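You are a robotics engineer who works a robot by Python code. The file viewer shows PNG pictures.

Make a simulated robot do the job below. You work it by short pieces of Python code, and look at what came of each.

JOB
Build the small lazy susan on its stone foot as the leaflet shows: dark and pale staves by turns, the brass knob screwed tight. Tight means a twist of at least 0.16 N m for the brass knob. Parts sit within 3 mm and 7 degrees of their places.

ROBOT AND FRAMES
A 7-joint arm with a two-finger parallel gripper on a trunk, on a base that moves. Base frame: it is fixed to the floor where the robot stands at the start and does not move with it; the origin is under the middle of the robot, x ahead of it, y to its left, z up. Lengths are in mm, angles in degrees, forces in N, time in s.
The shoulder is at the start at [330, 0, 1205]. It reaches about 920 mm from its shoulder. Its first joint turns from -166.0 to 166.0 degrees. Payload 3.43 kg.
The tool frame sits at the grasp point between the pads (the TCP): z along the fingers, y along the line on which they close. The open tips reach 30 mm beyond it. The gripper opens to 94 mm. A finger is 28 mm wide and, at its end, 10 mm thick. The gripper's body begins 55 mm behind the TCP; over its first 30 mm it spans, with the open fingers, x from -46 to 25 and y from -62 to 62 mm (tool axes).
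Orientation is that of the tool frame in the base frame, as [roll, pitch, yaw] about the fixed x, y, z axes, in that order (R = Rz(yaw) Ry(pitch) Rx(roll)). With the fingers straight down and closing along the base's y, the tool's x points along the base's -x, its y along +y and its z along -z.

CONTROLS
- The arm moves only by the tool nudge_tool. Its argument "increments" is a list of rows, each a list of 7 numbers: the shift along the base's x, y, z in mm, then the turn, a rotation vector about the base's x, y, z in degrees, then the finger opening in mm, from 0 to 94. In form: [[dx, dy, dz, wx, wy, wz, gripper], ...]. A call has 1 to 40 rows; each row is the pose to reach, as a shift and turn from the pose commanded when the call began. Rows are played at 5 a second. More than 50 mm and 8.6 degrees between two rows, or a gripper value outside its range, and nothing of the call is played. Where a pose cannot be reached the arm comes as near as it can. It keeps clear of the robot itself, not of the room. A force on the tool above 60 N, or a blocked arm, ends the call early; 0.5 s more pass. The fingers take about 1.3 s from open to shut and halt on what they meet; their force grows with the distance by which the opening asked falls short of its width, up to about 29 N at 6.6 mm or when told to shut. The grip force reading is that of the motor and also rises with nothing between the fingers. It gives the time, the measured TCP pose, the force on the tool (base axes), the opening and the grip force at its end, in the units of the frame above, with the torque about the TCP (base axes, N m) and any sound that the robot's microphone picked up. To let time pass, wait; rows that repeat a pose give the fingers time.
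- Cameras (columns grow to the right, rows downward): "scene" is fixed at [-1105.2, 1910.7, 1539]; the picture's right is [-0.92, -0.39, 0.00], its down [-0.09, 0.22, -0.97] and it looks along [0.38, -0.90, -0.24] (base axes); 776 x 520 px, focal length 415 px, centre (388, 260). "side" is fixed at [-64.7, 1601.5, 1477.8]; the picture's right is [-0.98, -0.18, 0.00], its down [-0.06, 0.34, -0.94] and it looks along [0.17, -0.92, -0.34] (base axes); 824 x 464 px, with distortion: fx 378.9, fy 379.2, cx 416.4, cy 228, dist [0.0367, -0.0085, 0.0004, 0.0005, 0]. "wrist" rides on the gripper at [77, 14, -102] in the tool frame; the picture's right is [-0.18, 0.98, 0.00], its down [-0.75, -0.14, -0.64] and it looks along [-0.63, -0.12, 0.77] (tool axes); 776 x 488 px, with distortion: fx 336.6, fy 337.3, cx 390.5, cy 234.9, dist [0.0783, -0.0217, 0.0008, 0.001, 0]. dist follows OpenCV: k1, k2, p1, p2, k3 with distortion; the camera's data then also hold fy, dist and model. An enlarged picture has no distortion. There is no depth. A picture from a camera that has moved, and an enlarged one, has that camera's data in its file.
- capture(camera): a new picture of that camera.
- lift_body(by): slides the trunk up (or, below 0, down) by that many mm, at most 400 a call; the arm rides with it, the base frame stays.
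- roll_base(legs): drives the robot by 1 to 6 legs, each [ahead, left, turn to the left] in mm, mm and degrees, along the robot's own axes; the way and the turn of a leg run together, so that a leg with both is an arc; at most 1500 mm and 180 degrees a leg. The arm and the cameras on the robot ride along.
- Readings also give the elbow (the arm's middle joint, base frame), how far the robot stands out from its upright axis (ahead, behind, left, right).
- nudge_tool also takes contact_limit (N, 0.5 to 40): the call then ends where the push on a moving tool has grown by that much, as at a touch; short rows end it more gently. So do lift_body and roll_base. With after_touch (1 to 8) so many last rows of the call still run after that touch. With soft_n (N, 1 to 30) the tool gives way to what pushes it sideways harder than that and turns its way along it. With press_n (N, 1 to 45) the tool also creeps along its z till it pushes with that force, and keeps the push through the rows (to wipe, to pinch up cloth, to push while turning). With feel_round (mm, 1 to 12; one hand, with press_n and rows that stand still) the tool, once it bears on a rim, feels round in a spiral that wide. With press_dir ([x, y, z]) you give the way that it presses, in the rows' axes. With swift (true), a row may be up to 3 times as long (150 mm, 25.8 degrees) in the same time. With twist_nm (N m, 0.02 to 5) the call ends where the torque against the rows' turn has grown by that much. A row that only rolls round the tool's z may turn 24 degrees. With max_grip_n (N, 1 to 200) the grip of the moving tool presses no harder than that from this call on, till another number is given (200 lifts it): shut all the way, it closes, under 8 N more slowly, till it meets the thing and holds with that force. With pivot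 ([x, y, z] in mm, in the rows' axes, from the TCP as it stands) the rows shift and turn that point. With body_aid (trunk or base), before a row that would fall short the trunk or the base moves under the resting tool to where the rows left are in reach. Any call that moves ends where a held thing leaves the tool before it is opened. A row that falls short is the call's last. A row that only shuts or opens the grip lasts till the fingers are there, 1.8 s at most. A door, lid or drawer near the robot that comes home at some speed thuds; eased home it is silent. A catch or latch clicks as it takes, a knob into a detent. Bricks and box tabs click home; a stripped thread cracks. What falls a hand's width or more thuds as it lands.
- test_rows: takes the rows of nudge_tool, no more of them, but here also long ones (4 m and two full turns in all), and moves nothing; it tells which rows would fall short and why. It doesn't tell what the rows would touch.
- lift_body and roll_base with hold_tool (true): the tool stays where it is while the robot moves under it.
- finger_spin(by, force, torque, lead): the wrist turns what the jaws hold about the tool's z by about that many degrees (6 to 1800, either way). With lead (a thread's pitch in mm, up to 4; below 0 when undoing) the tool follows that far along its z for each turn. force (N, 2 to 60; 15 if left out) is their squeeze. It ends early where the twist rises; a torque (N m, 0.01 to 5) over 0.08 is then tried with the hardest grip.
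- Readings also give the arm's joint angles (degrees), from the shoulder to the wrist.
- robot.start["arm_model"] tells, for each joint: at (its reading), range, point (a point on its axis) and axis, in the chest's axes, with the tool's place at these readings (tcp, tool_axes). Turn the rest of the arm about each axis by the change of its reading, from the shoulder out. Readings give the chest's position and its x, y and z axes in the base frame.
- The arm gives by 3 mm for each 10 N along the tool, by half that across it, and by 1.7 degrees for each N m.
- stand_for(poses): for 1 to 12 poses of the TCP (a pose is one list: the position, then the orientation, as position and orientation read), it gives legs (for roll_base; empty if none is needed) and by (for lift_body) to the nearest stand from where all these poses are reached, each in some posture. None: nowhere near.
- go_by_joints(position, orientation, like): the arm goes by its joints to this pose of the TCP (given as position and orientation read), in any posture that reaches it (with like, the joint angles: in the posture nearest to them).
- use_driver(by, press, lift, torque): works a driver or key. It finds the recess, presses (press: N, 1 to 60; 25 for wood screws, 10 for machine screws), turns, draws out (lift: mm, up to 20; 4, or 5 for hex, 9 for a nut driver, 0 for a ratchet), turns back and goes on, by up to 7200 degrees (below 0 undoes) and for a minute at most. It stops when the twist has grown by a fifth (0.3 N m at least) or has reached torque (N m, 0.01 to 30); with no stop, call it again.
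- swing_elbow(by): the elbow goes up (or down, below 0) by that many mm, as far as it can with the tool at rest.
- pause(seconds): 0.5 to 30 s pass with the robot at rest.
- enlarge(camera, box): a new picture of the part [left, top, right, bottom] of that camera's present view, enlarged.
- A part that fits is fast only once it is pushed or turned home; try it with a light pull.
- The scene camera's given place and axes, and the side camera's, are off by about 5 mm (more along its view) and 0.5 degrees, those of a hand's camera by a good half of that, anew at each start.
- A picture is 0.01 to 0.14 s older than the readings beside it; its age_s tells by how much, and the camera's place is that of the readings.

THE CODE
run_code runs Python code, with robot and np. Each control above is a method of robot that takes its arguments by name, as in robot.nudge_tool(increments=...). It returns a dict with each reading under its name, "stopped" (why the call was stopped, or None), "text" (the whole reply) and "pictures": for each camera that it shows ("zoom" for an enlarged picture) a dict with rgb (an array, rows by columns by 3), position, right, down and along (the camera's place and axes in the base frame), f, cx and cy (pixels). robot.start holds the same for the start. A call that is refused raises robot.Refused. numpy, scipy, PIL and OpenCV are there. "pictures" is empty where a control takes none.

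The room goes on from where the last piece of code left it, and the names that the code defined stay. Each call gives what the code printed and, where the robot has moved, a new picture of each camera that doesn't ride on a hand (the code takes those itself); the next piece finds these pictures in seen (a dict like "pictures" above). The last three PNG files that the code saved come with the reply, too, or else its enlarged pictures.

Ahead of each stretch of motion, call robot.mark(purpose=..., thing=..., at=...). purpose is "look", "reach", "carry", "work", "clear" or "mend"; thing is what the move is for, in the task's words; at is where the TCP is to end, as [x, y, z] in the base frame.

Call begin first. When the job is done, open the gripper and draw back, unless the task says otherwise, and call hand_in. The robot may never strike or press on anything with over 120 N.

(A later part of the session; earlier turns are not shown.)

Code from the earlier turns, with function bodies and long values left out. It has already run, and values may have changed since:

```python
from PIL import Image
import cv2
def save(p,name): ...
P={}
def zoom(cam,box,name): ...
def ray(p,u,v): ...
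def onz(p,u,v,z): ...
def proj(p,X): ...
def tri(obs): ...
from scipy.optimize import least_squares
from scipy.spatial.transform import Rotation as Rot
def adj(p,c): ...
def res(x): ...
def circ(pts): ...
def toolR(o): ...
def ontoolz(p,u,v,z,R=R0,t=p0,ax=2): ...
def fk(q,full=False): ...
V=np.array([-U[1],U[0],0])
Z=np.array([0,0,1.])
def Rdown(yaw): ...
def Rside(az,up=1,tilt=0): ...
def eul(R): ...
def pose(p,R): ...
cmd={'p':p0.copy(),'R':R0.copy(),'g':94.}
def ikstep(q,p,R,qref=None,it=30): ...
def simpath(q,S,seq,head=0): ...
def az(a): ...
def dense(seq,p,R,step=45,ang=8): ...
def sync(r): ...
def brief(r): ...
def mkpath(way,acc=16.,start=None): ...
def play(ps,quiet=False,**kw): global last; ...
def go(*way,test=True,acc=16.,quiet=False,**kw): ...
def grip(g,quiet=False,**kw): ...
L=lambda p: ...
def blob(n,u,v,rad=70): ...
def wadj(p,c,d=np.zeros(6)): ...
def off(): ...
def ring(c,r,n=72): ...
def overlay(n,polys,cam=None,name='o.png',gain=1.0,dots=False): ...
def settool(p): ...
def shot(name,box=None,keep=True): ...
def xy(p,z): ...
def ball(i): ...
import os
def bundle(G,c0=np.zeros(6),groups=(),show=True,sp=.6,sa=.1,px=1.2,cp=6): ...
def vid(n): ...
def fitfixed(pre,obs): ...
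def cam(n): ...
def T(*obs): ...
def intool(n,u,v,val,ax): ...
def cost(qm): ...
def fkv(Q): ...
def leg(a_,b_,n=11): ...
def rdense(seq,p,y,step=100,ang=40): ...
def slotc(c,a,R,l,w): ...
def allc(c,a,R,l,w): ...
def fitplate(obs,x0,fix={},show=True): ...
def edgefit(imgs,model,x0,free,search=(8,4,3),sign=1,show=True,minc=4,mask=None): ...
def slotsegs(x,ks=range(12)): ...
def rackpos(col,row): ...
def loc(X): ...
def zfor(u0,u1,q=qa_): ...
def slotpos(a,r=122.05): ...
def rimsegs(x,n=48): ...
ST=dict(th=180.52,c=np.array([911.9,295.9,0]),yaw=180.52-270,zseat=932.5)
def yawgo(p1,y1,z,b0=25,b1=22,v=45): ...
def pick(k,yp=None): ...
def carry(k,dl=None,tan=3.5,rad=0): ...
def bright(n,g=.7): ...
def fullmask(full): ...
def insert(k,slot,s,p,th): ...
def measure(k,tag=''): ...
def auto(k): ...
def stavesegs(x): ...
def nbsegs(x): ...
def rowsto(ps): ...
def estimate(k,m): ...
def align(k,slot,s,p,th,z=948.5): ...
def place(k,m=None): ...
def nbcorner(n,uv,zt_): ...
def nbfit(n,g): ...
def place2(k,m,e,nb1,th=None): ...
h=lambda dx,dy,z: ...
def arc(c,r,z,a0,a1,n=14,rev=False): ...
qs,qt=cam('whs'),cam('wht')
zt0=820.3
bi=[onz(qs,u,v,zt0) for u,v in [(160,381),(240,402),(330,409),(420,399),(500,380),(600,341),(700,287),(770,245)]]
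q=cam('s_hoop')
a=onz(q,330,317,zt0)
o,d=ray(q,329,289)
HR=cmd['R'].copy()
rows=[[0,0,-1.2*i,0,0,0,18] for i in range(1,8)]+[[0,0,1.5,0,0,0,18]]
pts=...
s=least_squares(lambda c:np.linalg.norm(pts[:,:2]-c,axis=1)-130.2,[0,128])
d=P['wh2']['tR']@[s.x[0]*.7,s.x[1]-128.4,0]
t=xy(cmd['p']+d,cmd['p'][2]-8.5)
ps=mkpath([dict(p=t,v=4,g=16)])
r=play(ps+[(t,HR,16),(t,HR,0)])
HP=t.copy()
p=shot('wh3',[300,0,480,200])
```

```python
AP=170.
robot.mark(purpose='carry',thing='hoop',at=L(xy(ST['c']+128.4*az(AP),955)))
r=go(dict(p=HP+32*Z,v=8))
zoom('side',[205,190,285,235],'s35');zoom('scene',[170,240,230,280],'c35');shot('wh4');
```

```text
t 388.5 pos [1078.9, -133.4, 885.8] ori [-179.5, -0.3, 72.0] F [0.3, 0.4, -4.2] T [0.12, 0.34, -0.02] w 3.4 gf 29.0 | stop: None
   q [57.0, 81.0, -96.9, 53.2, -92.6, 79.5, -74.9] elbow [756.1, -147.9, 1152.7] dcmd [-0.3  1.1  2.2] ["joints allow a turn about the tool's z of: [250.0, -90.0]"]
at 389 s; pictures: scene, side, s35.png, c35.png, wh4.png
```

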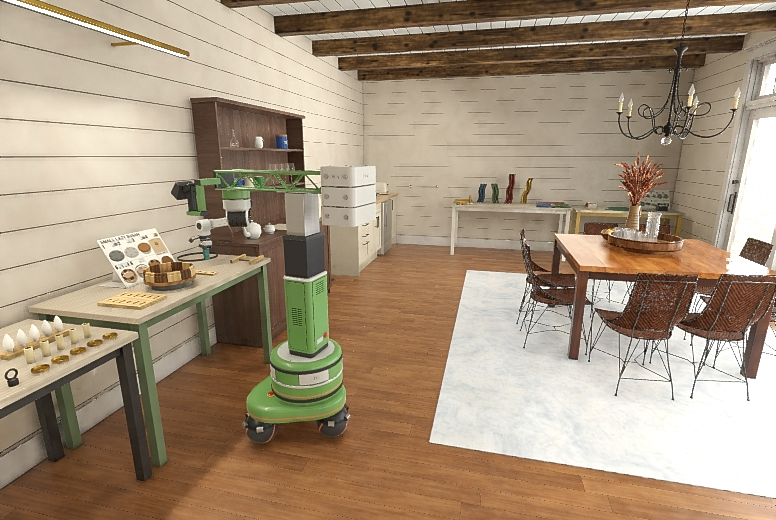

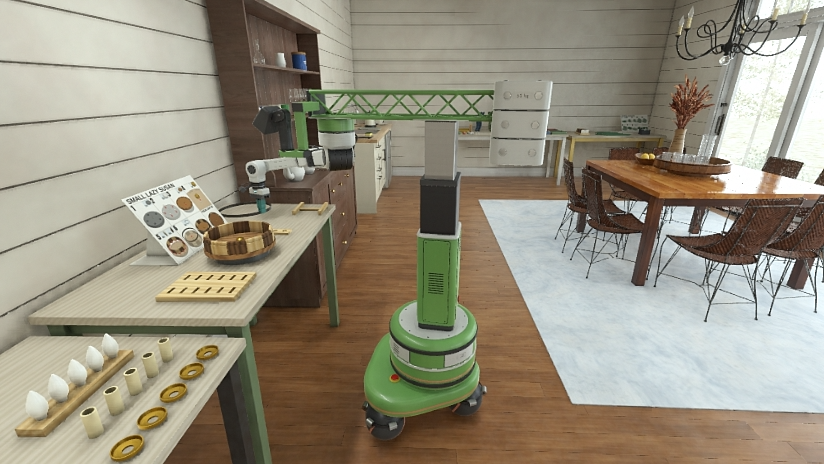

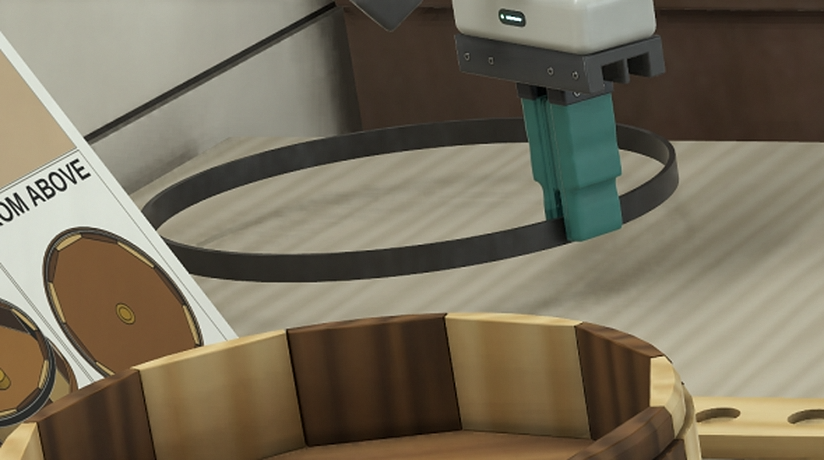

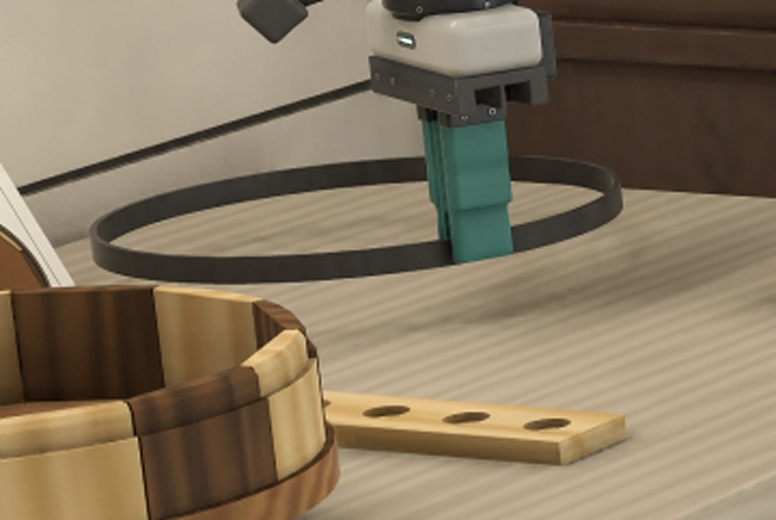

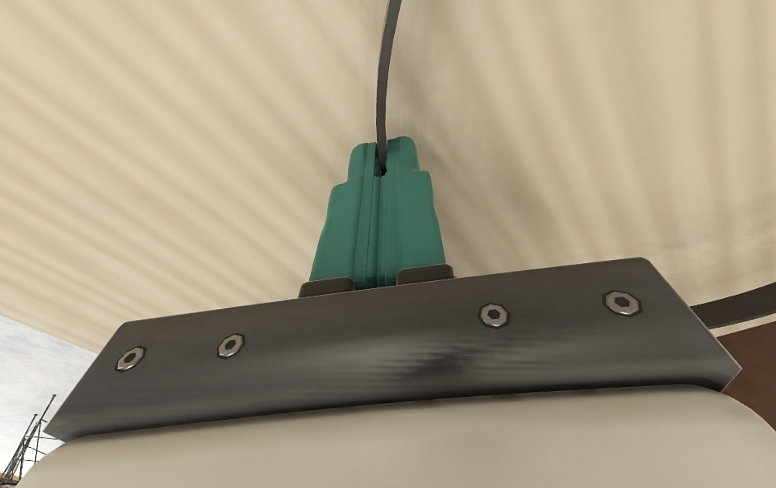

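```python
HI,HO,HH=126.85,130.25,14.0
def hooppt(x,r,a,h):   # x: centre of the top face, tilt about x and y in degrees
    return np.array(x[:3])+Rot.from_rotvec(np.radians([x[3],x[4],0])).as_matrix()@(r*az(a)-h*Z)
def hoopfit(imgs,x0,free=(0,1,2,3,4),search=(10,5,3),far=True,skip=None,show=True,name='o.png'):
    x=np.array(x0,float);free=list(free);S_=[]
    for n in imgs:
        v=cam(n)['position']-x[:3];a0=np.degrees(np.arctan2(v[1],v[0]))
        for da in np.arange(-66,67,3):
            S_+=[(n,HO,a0+da,HH,1),(n,HI,a0+da,0,-1)]
            if far: S_+=[(n,HO,a0+180+da,0,-1),(n,HI,a0+180+da,HH,1)]
        for da in (-90,90):
            for h in (4,7,10): S_.append((n,HO,a0+da,h,2 if da>0 else -2))
    Gs={n:cv2.GaussianBlur(np.log(P[n]['rgb'].astype(np.float32).mean(2)+12),(0,0),.8) for n in imgs};cams={n:cam(n) for n in imgs}
    def pr(x):
        Rm=Rot.from_rotvec(np.radians([x[3],x[4],0])).as_matrix();X=np.array([r*az(a)-h*Z for n,r,a,h,s in S_])@Rm.T+x[:3];o=np.zeros((len(S_),2))
        for n in imgs:
            i=np.array([s[0]==n for s in S_]);o[i]=proj(cams[n],X[i])
        return o
    D_=np.array([[0,s[4]] if abs(s[4])==1 else [s[4]/2,0] for s in S_],float)
    for sr in search:
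        a=pr(x);o=np.arange(-sr-1,sr+1.01,.25);ok=np.zeros(len(S_),bool);mm=np.zeros_like(a)
        for i,s in enumerate(S_):
            g=Gs[s[0]];Q=(a[i]+o[:,None]*D_[i]).astype(np.float32)
            if Q.min()<2 or Q[:,0].max()>g.shape[1]-3 or Q[:,1].max()>g.shape[0]-3: continue
            v=cv2.remap(g,Q[None,:,0],Q[None,:,1],cv2.INTER_LINEAR)[0];dv=v[8:]-v[:-8];j=dv.argmax();mm[i]=a[i]+o[4:-4][j]*D_[i]
            ins=P[s[0]]['rgb'][int(np.clip(mm[i,1]-3*D_[i,1],0,g.shape[0]-1)),int(np.clip(mm[i,0]-3*D_[i,0],0,g.shape[1]-1))].astype(float)
            ok[i]=dv[j]>.2 and 0<j<len(dv)-1 and ins.max()<85 and np.ptp(ins)<16
        def res(y):
            z=x.copy();z[free]=y;return ((pr(z)-mm)*D_).sum(1)[ok]
        s=least_squares(res,x[free],loss='cauchy',f_scale=.7);x[free]=s.x
    if show:
        print('hoop',x,'n',ok.sum(),'med %.2f'%np.median(np.abs(s.fun)));a=pr(x);ims=[]
        for n in imgs:
            im=bright(n,.8).copy()
            for i,s_ in enumerate(S_):
                if s_[0]==n and abs(a[i]).max()<2000: cv2.circle(im,(int(a[i,0]*16),int(a[i,1]*16)),14,(0,255,0) if ok[i] else (255,0,0),-1,cv2.LINE_AA,4)
            ims.append(im[:460,:776])
        Image.fromarray(np.vstack(ims)).save(name)
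    return x
xa=hoopfit(['s_hoop','c_hoop'],[1200.7,-174.4,834,0,0],free=(0,1,2))
xb=hoopfit(['s35','c35'],xa+[0,0,30,.3,1])
print('leaflet',T(('s_table',428,3),('c_foot',0,0)) if 0 else [onz(cam('s_table'),*uv,821) for uv in [(520,122),(389,216)]])
q=cam('s_table');b=onz(q,520,122,821);o,d=ray(q,430,3);print('top right corner',o+d*((b-o)@V)/(d@V))
```

```text
hoop [1142.579 -161.367  844.356    0.       0.   ] n 49 med 1.43
hoop [1244.335 -206.629  855.922   -1.57     2.415] n 116 med 0.62
leaflet [array([1159.156,   15.128,  821.   ]), array([1092.386,  431.926,  821.   ])]
top right corner [1288.65    34.943 1055.91 ]
at 389 s; pictures: o.png
```

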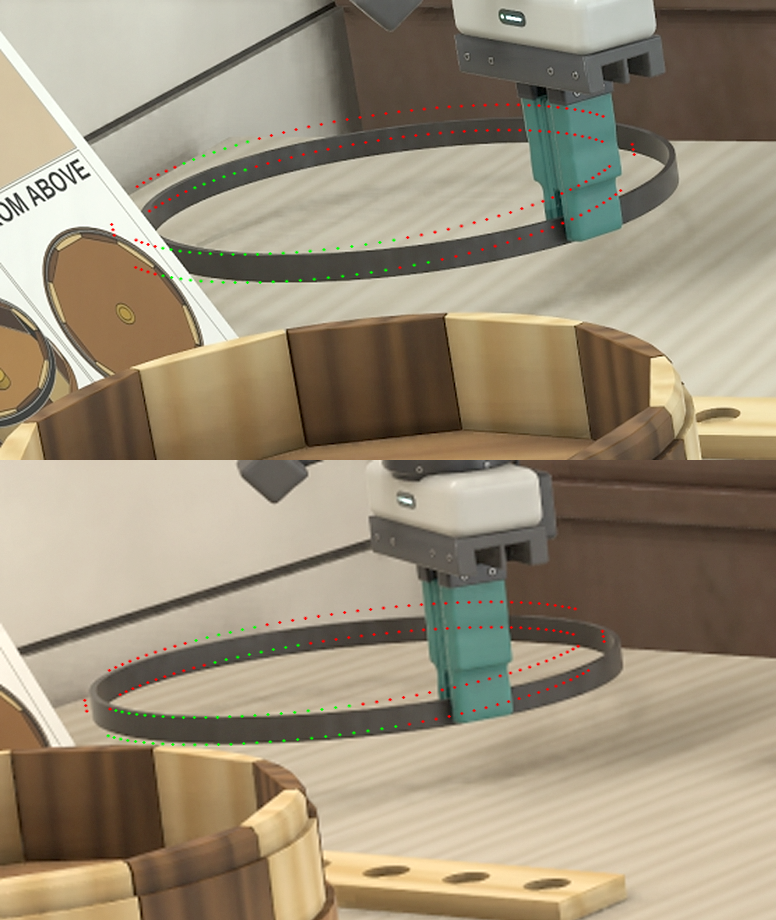

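```python
_=hoopfit(['s_hoop','c_hoop'],[1200.7,-174.4,834,0,0],free=(2,),search=(4,),name='o1.png')
_=hoopfit(['s35','c35'],[1201.5,-174.4,863,0,1],free=(2,),search=(4,),name='o2.png')
```

```text
hoop [1200.7   -174.4    835.156    0.       0.   ] n 279 med 0.74
hoop [1201.5  -174.4   862.93    0.      1.  ] n 184 med 1.50
at 389 s; pictures: o1.png, o2.png
```

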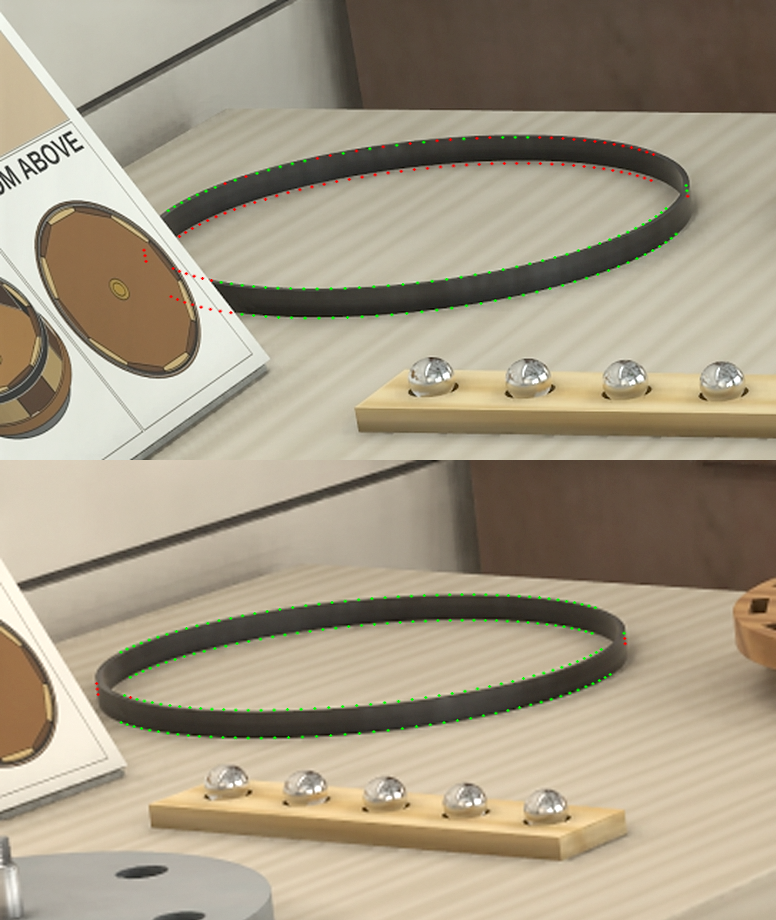

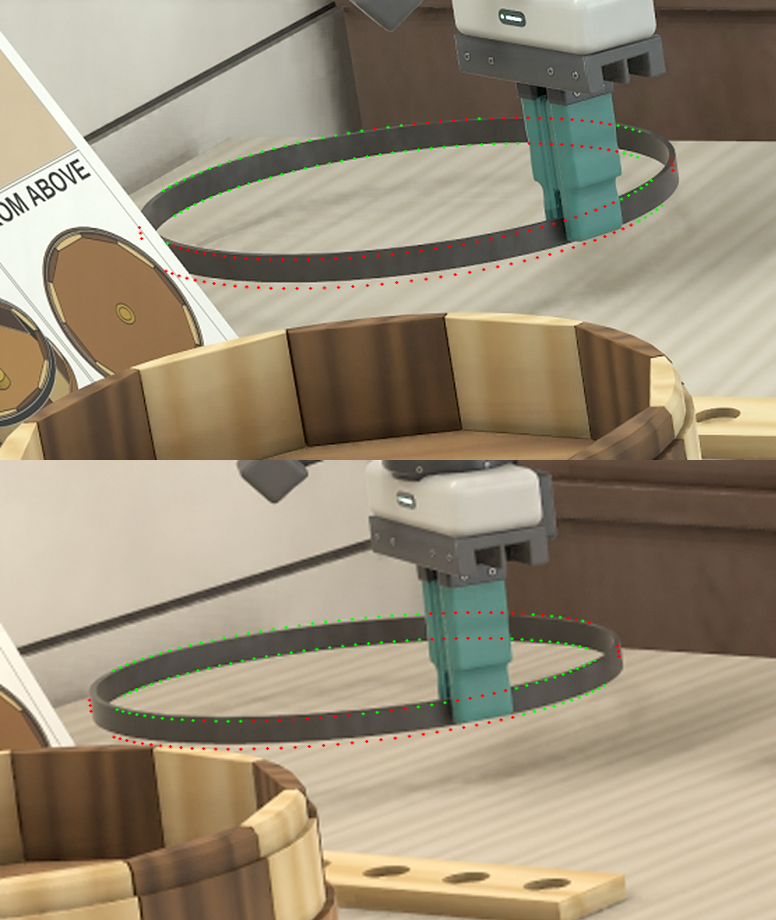

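```python
_ls=least_squares
def least_squares(f,x0,**kw):
    x0=np.array(x0,float)
    if kw.get('loss')!='cauchy': return _ls(f,x0,**kw)
    s=_ls(lambda d:f(x0+d),np.zeros(len(x0)),loss='soft_l1',f_scale=1.,bounds=(-6,6));s=_ls(lambda d:f(x0+d),s.x,loss='cauchy',f_scale=.7,bounds=(-6,6));s.x=s.x+x0;return s
xa=hoopfit(['s_hoop','c_hoop'],[1200.7,-174.4,835,0,0],search=(5,3),name='o1.png')
xb=hoopfit(['s35','c35'],xa+[0,0,30,.5,.3],search=(8,5,3),name='o2.png');os.remove('o1.png')
```

```text
hoop [1206.343 -186.4    832.018   -0.303   -0.114] n 334 med 0.61
hoop [1204.359 -183.252  862.116    0.351    1.514] n 265 med 0.65
at 389 s; pictures: o2.png
```

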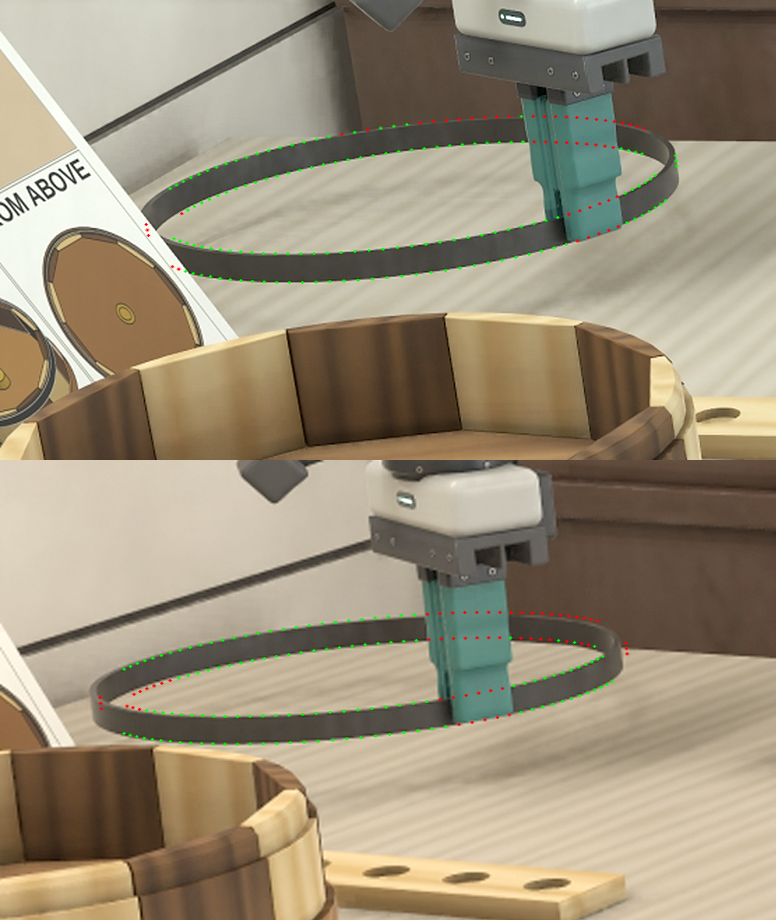

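```python
AP=165.
zoom('side',[198,212,282,268],'s_ring0');zoom('scene',[138,250,202,293],'c_ring0')
RH=Rot.from_rotvec(np.radians(1.25)*az(AP+90)).as_matrix()@Rdown(AP-270)
print('far side rises by',(Rot.from_rotvec(np.radians(1.25)*az(AP+90)).apply(-256*az(AP)))[2])
t=xy(np.array([912.3,296.3,0])+129.2*az(AP),966)
r=go(dict(p=[1040,-125,975],b=60,v=28),dict(p=[880,20,992],R=RH,b=150,v=34),dict(p=xy(t,990)-20*V,b=18,v=30),dict(p=t,v=8),acc=8)
zoom('side',[198,205,282,261],'s36');zoom('scene',[138,245,202,288],'c36');p=shot('wh5');print(p['tp'],eul(p['tR']))
```

```text
far side rises by 5.584610568847647
t 394.0 pos [787.7, 328.1, 967.8] ori [179.0, -0.1, 75.2] F [0.3, -0.7, -4.3] T [0.1, 0.35, -0.02] w 3.2 gf 29.1 | stop: None
   q [25.6, 87.1, -95.7, 126.7, -96.7, 87.4, 26.2] elbow [873.7, 16.5, 1192.1] dcmd [ 0.2 -1.6  1.8] ["joints allow a turn about the tool's z of: [150.0, -200.0]"]
[788.518 330.139 966.707] [179.03054486423795, -0.19942145582342147, 75.29917713046638]
at 394 s; pictures: scene, side, s36.png, c36.png, wh5.png
```

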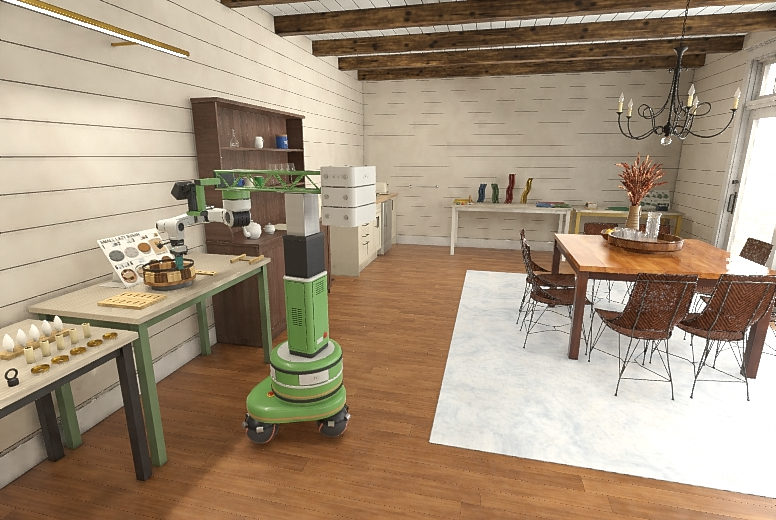

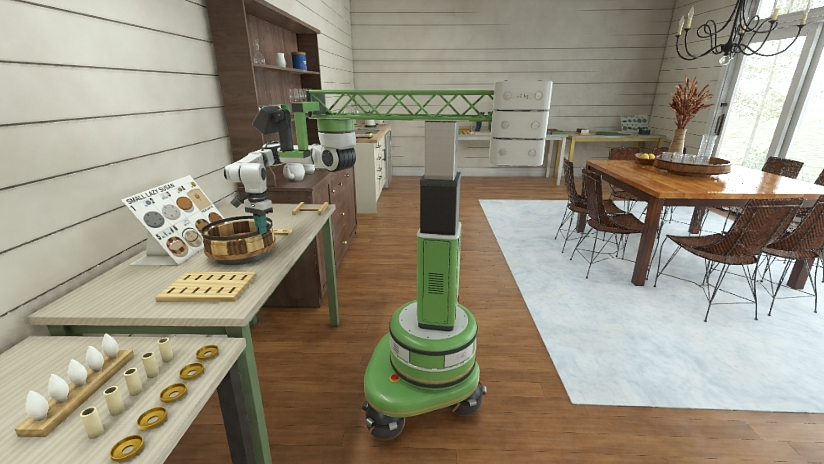

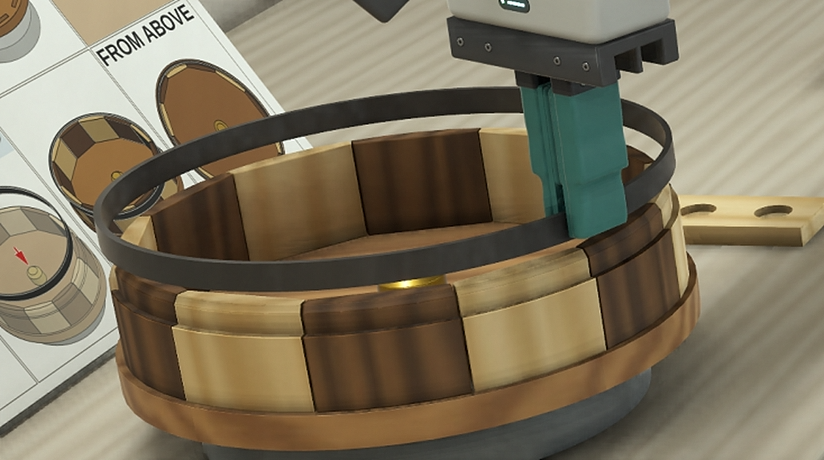

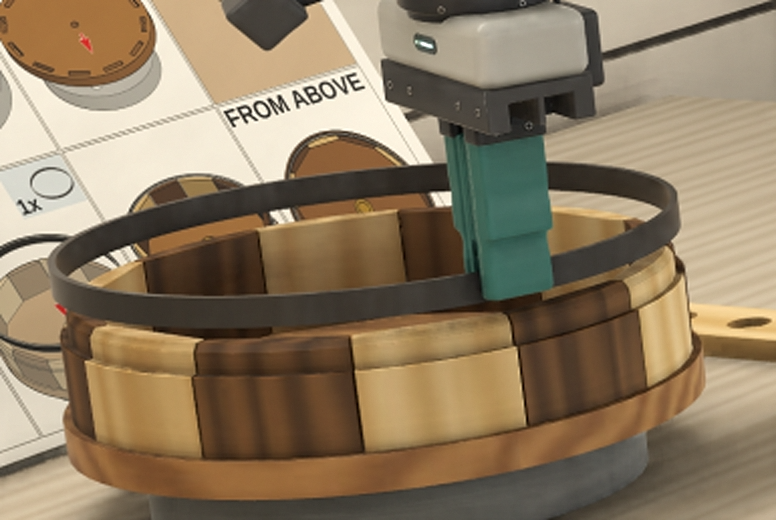

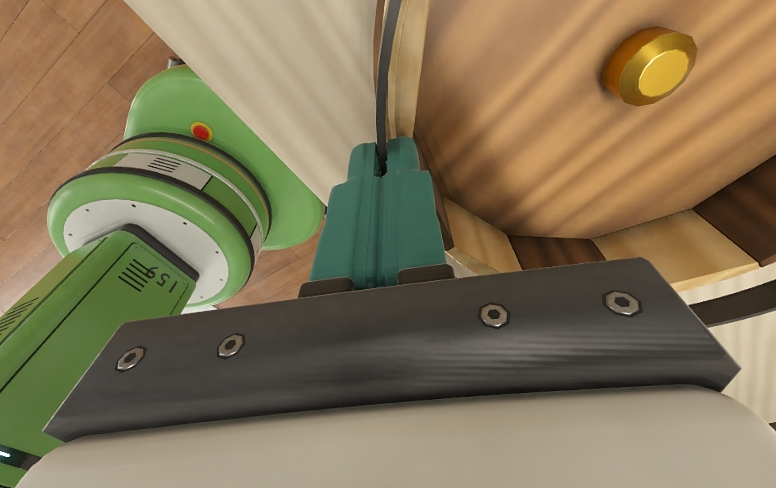

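```python
p=shot('wh5t',[330,0,470,150],keep=False);Image.fromarray(bright('wh5t')).save('a.png')
p=shot('wh5s',[430,170,776,340],keep=False);Image.fromarray(bright('wh5s')).save('b.png')
p=shot('wh5k',[570,10,730,120],keep=False);Image.fromarray(bright('wh5k')).save('c.png')
```

```text
at 394 s; pictures: a.png, b.png, c.png
```

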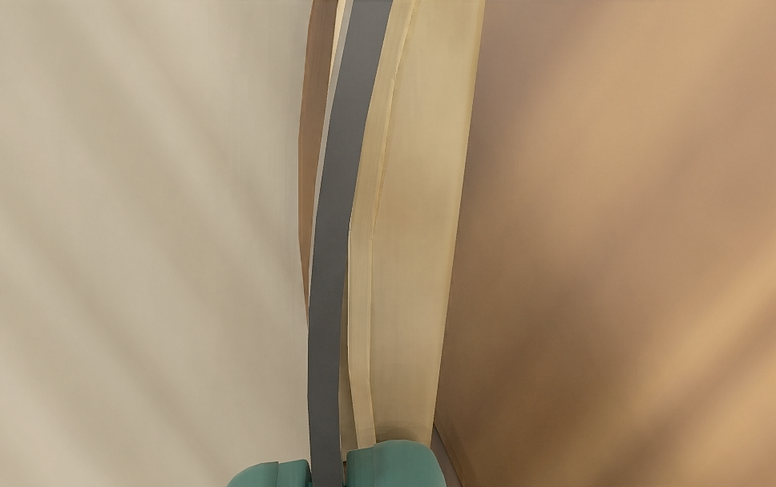

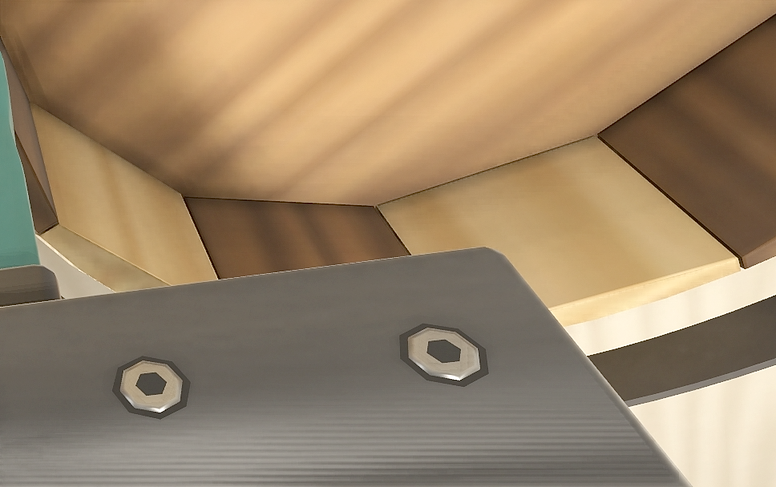

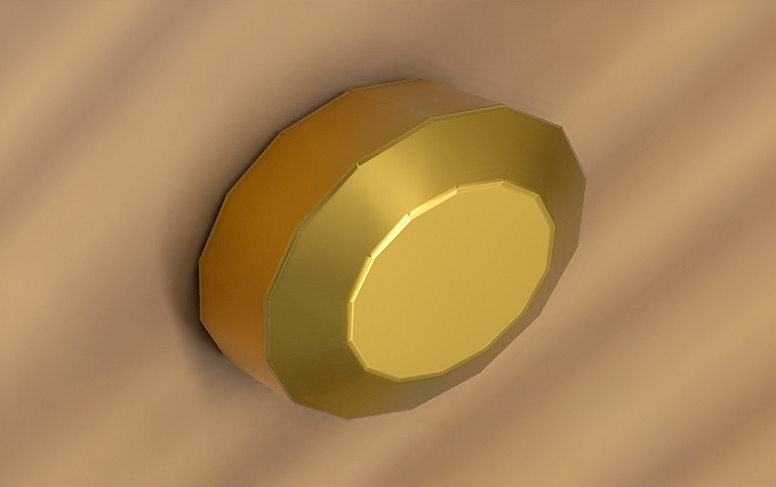

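```python
def ringpt(x,a,h,r=118.9): return np.array(x[:3])+r*az(x[3]+a)+h*Z
ro=[('wh5s',(32,103),15,0),('wh5s',(184,195),45,0),('wh5s',(377,206),75,0),('wh5s',(598,135),105,0),('wh5s',(57,226),15,52),('wh5s',(738,258),105,52)]
def rres(x):
    r=[]
    for n,uv,a,h in ro: r+=list(proj(cam(n),ringpt(x,a,h))[0]-uv)
    for uv in [(484,2),(458,220),(433,430)]:
        X=onz(cam('wh5t'),*uv,x[2]+52);r.append(4*((X-x[:3])@az(x[3]-30)-114.85))
    return r
s=_ls(rres,[912,296,872.5,180.5]);xr=s.x;print('ring',xr,np.abs(s.fun).max())
print('knob',circ([onz(cam('wh5k'),u,v,xr[2]+15.7) for u,v in [(357,164),(432,118),(502,104),(561,126),(586,179),(579,245),(413,408),(346,419),(293,403),(267,362),(266,301),(298,228)]])[:2])
ho=[('wh5t',uv,HO,0) for uv in [(353,0),(331,110),(317,210),(309,320),(309,400)]]+[('wh5t',uv,HI,0) for uv in [(393,0),(369,110),(351,210),(341,330),(340,400)]]+[('wh5s',uv,HI,HH) for uv in [(590,355),(690,329),(774,298)]]+[('wh5s',uv,HO,0) for uv in [(629,407),(700,390),(774,366)]]
def hres(x,ho=ho):
    Rm=Rot.from_rotvec(np.radians([x[3],x[4],0])).as_matrix();r=[]
    for n,uv,rad,h in ho:
        o,d=ray(cam(n),*uv);o=Rm.T@(o-x[:3]);d=Rm.T@d;X=o+d*(-h-o[2])/d[2];r.append(np.hypot(X[0],X[1])-rad)
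    return np.array(r)
p=P['wh5'];gp=p['tp']+p['tR']@[0,0,17.5]
def hres2(x,tilt):
    Rm=Rot.from_rotvec(np.radians([x[3],x[4],0])).as_matrix();g=Rm.T@(gp-x[:3])
    return np.r_[hres(x)/.15,g[2]/.7,(np.hypot(g[0],g[1])-128.3)/.3,(x[3:]-tilt)/.25]
xs=hoopfit(['s36','c36'],[912.3,296.3,947.5,.2,.5],free=(2,3,4),search=(8,5,3));xs=hoopfit(['s36','c36'],xs,search=(4,3))
s=_ls(lambda x:hres2(x,xs[3:]),[912,296,947,.2,.5]);xh=s.x;print('hoop (wrist)',xh,np.round(hres(xh),2),s.fun[-4:]);print('hoop - ring',xh[:3]-xr[:3])
```

```text
ring [913.568 296.817 872.154 180.444] 2.867019998009056
knob (array([914.024, 297.034]), np.float64(16.00261950997604))
hoop [912.3   296.3   947.906   0.053   0.48 ] n 214 med 0.90
hoop [913.353 291.366 946.658  -0.057   0.582] n 196 med 0.71
hoop (wrist) [913.148 298.064 946.685  -0.072   0.184] [-0.02 -0.03 -0.05 -0.08 -0.14  0.1   0.03  0.17  0.07  0.03 -0.01  0.93  0.43 -0.37 -0.04 -0.85] [ 3.093  0.338 -0.06  -1.59 ]
hoop - ring [-0.42   1.246 74.531]
at 394 s; pictures: o.png
```

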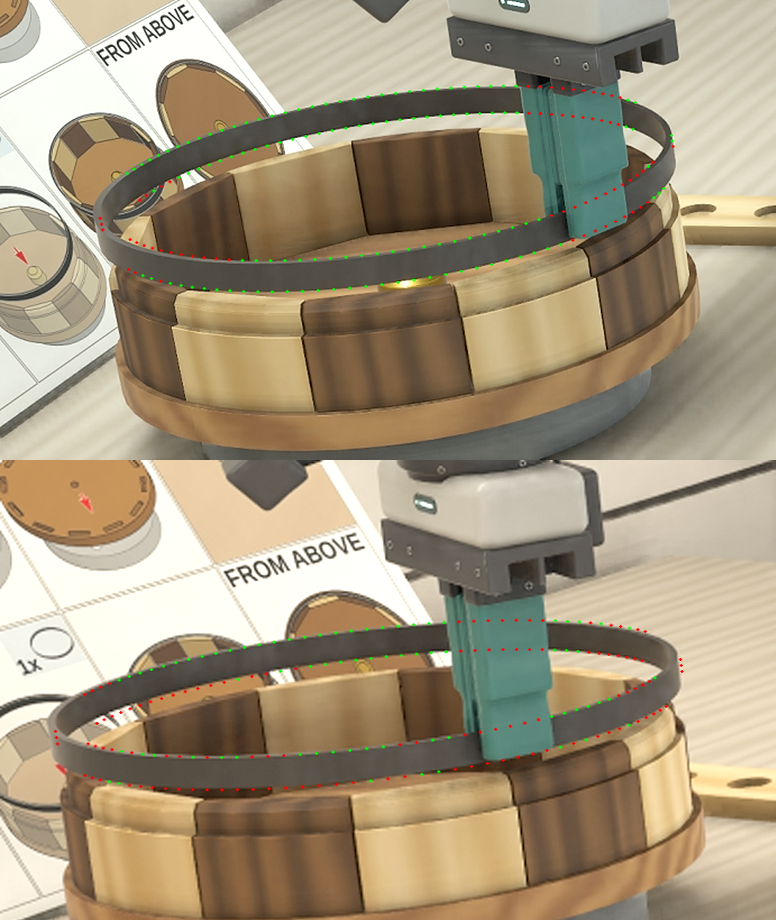

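```python
zoom('side',[196,224,216,256],'sL');zoom('side',[262,214,282,246],'sR');zoom('scene',[138,260,154,286],'cL');zoom('scene',[186,254,202,280],'cR')
Image.fromarray(np.hstack([bright('sL',.8)[:,212:612],bright('sR',.8)[:,212:612]])).save('a.png');Image.fromarray(np.hstack([bright('cL',.8)[:,188:588],bright('cR',.8)[:,188:588]])).save('b.png')
for n in ('sL','sR','cL','cR'): os.remove(n+'.png')
```

```text
at 394 s; pictures: a.png, b.png
```

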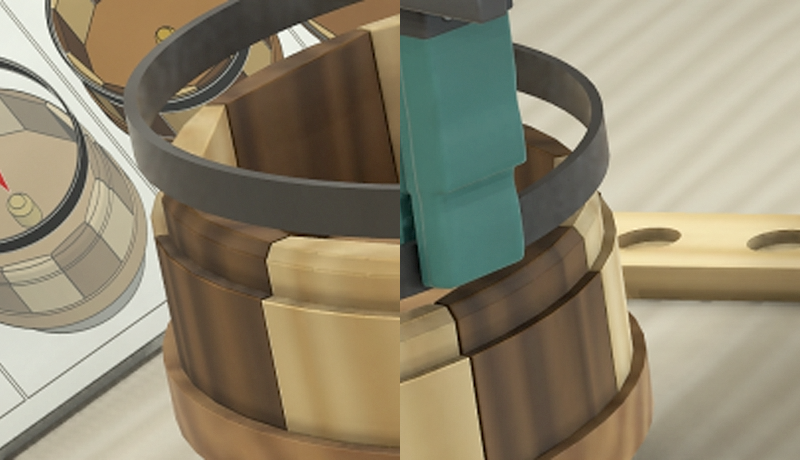

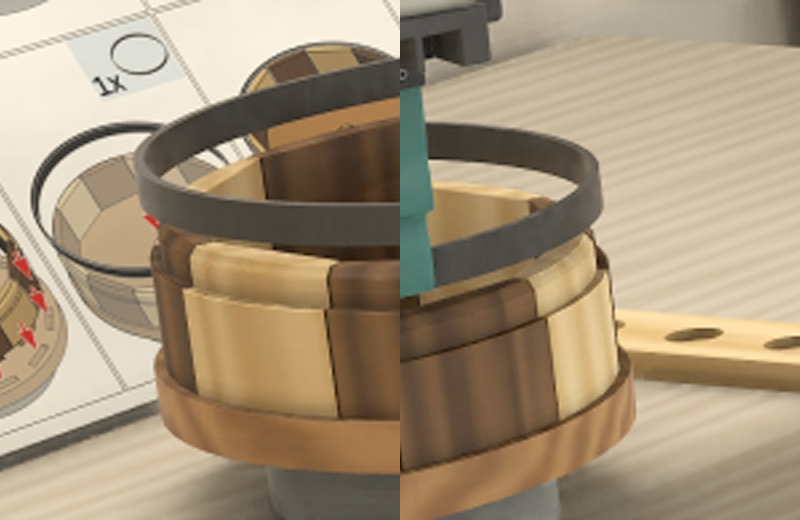

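```python
def lat(n,u,v):
    o,d=ray(cam(n),u,v);d=d[:2]/np.linalg.norm(d[:2]);w=np.array([912.,296])-o[:2];return d[0]*w[1]-d[1]*w[0]
for nm,Lf,Rt in (('side hoop',('sL',127+212,130),('sR',607-400+212,140)),('side plate',('sL',165+212,370),('sR',650-400+212,390)),('scene hoop',('cL',138+188,185),('cR',602-400+188,190)),('scene plate',('cL',157+188,395),('cR',635-400+188,398))):
    a,b=lat(*Lf),lat(*Rt);print(nm,round((a+b)/2,2),'radius',round((b-a)/2,2))
for n in ('sL','cL'):
    d=np.array([912.,296])-cam(n)['position'][:2];d/=np.linalg.norm(d);rt=np.array([d[1],-d[0]]);print(n,'right',rt,'wrist says',(xh[:2]-xr[:2])@rt)
```

```text
side hoop 0.29 radius 131.08
side plate 0.2 radius 133.64
scene hoop 1.34 radius 130.61
scene plate 0.89 radius 133.84
sL right [-0.801 -0.599] wrist says -0.41045456230131133
cL right [-0.626 -0.78 ] wrist says -0.7088755176900852
at 394 s; pictures: none, as the robot has not moved
```

```python
c=cmd['p'].copy();S0=c+[.55,-.85,0]
r=go(dict(p=S0-4*Z,v=2.5,b=1),dict(p=S0-13*Z,v=1.5),contact_limit=3,test=False)
if r['stopped']: cmd['p']=xy(S0,r['position'][2]);cmd['R']=RH
zoom('side',[198,205,282,261],'s37');zoom('scene',[138,245,202,288],'c37');p=shot('wh6');print(p['tp'])
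```

```text
t 396.2 pos [787.5, 328.8, 956.1] ori [179.0, -0.1, 75.2] F [0.6, 0.5, -0.8] T [0.08, 0.33, 0.01] w 3.2 gf 28.7 | stop: stopped in row 8: the force on the tool changed by as much as was asked; the commanded pose now lies on the row's line, as far along as the tool got
   q [25.6, 86.3, -97.2, 126.4, -98.3, 86.7, 26.1] elbow [875.1, 14.0, 1189.6] dcmd [0. 0. 0.] ["joints allow a turn about the tool's z of: [150.0, -200.0]", "stopped in row 8: the force on the tool changed by as much as was asked; the commanded pose now lies on the row's line, as far along as the tool got"]
[787.156 329.679 955.506]
at 396 s; pictures: scene, side, s37.png, c37.png, wh6.png
```

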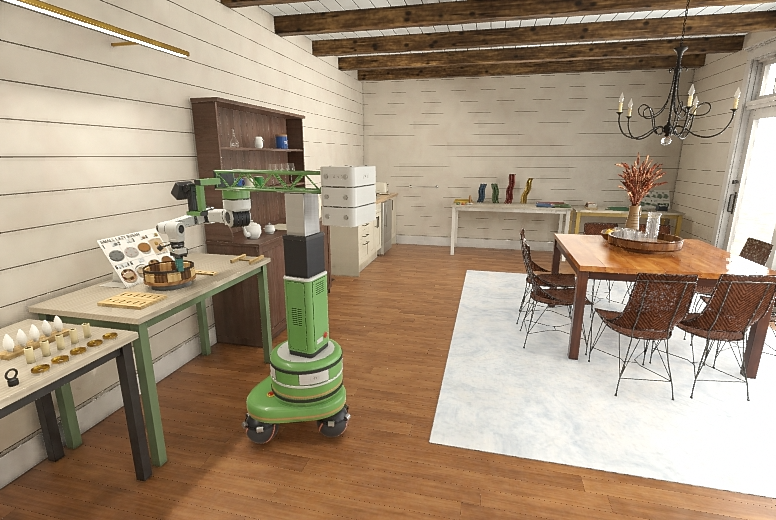

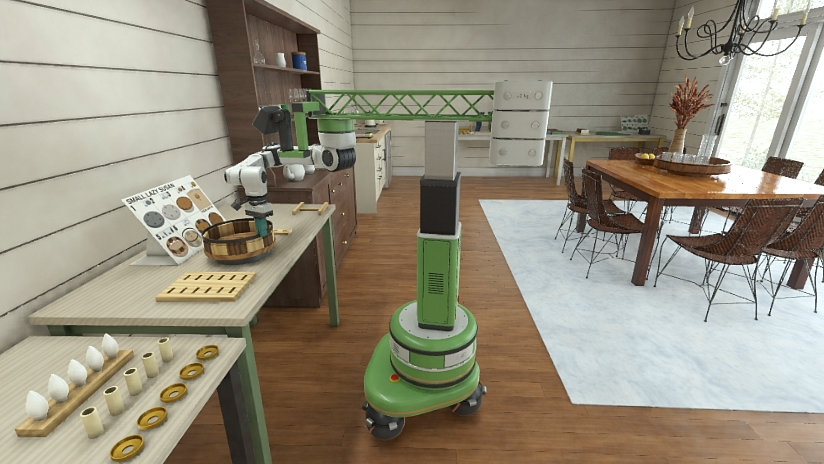

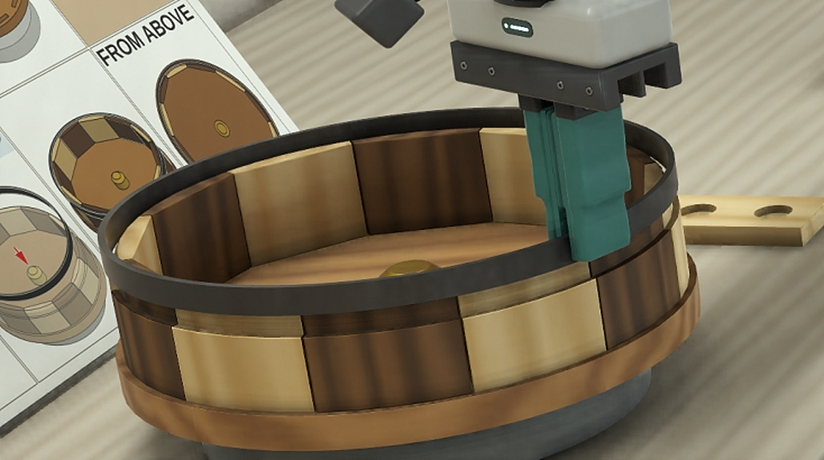

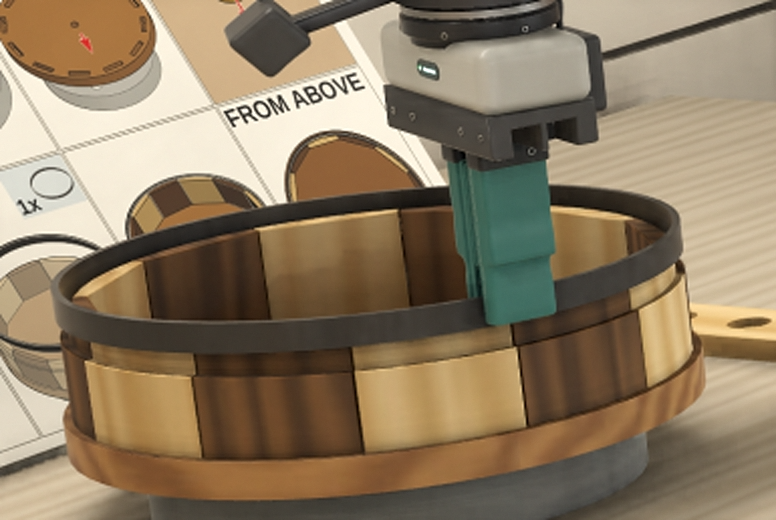

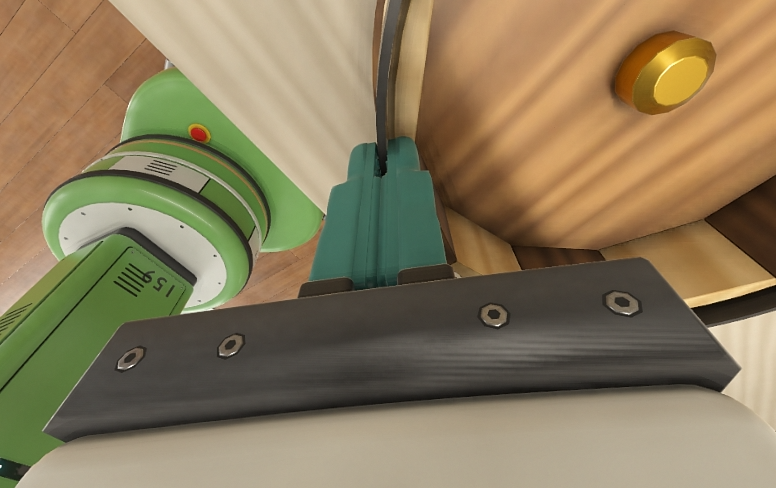

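```python
c=cmd['p']+.8*Z
robot.mark(purpose='clear',thing='hoop',at=L(c))
r=play([(c,RH,0),(c,RH,14),(c,RH,14)])
zoom('side',[198,205,282,261],'s38');zoom('scene',[138,245,202,288],'c38');p=shot('wh7');print(p['tp'])
```

```text
t 397.2 pos [788.2, 329.1, 954.8] ori [179.0, 0.0, 75.2] F [-0.3, 0.2, 0.4] T [-0.04, -0.01, -0.01] w 14.1 gf 0.2 | stop: None
   q [25.6, 86.3, -97.1, 126.3, -98.1, 86.8, 26.1] elbow [877.3, 12.8, 1188.0] dcmd [ 0.1  0.2 -2.1] ['mean force: [0.27, -0.11, -0.2]', "joints allow a turn about the tool's z of: [150.0, -200.0]"]
[788.263 330.282 956.763]
at 397 s; pictures: scene, side, s38.png, c38.png, wh7.png
```

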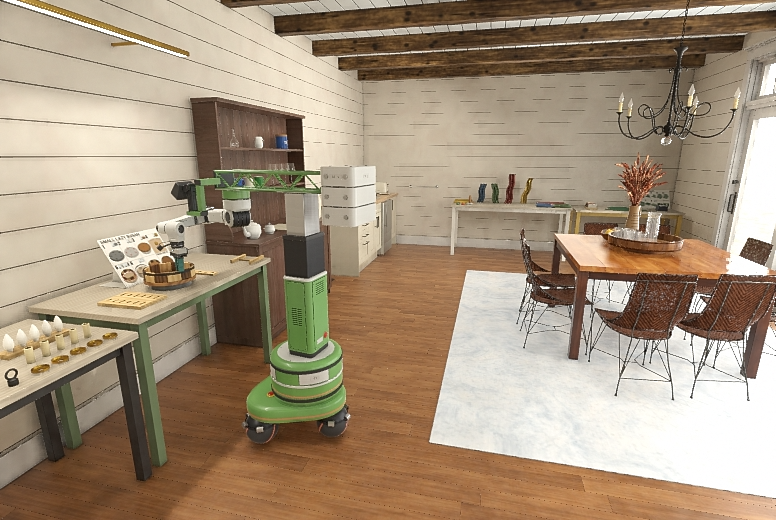

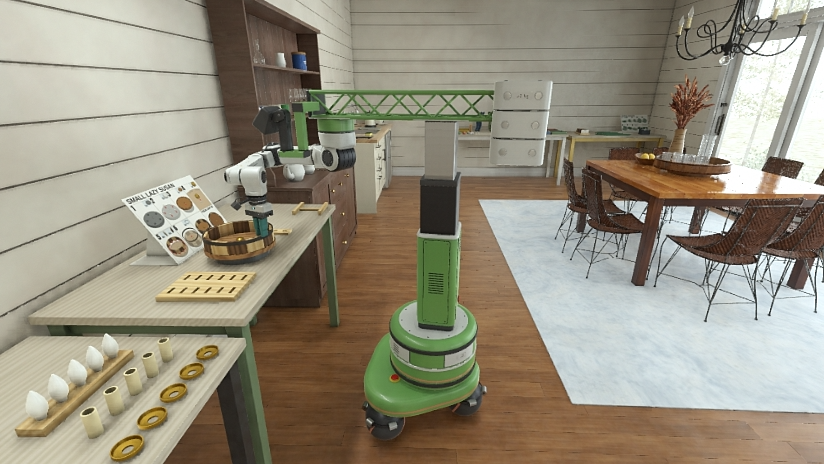

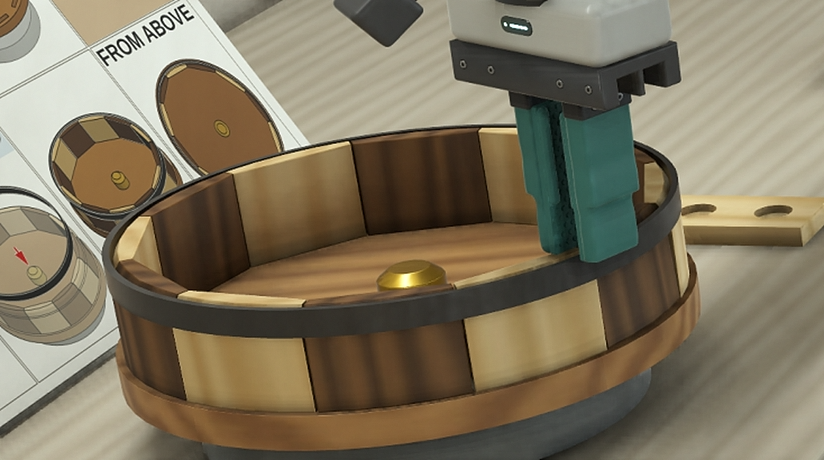

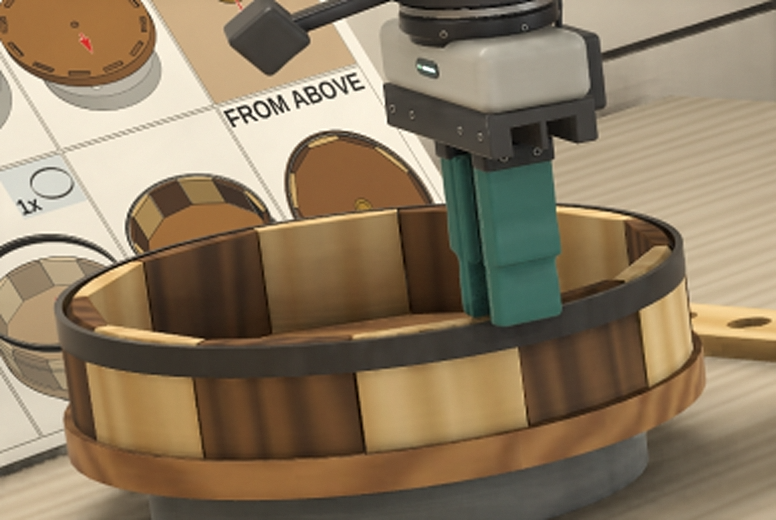

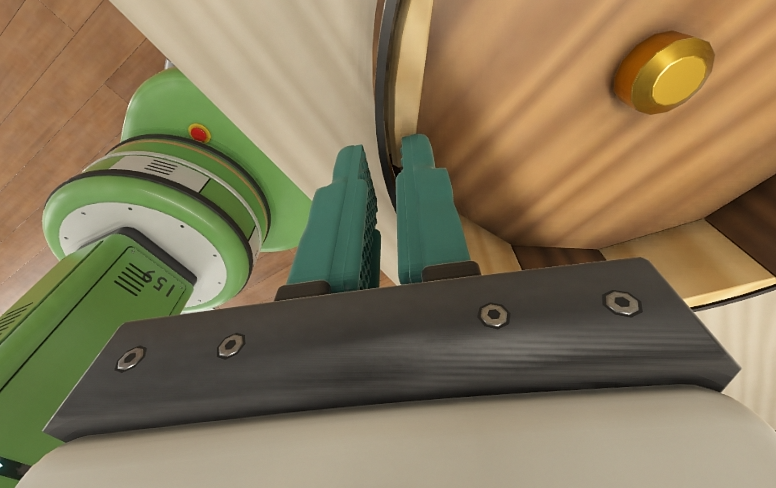

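```python
t=np.array([915,385,1120.])
robot.mark(purpose='clear',thing='lazy susan',at=L(t))
r=go(dict(p=cmd['p']+50*Z,b=25,v=25,g=30),dict(p=t,R=Rdown(AP-270),g=94))
shot('wf',[200,0,600,280]);zoom('side',[198,212,282,268],'s39');zoom('side',[110,160,350,320],'s40');
```

```text
t 399.3 pos [911.7, 384.3, 1120.4] ori [180.0, -0.3, 75.3] F [0.4, -0.3, 0.5] T [0.03, 0.0, -0.02] w 93.8 gf 0.0 | stop: None
   q [18.6, 99.3, -81.9, 97.3, -79.7, 96.6, 4.8] elbow [881.0, 59.6, 1281.2] dcmd [-3.3 -0.7  0.4] ["joints allow a turn about the tool's z of: [170.0, -170.0]"]
at 399 s; pictures: scene, side, wf.png, s39.png, s40.png
```

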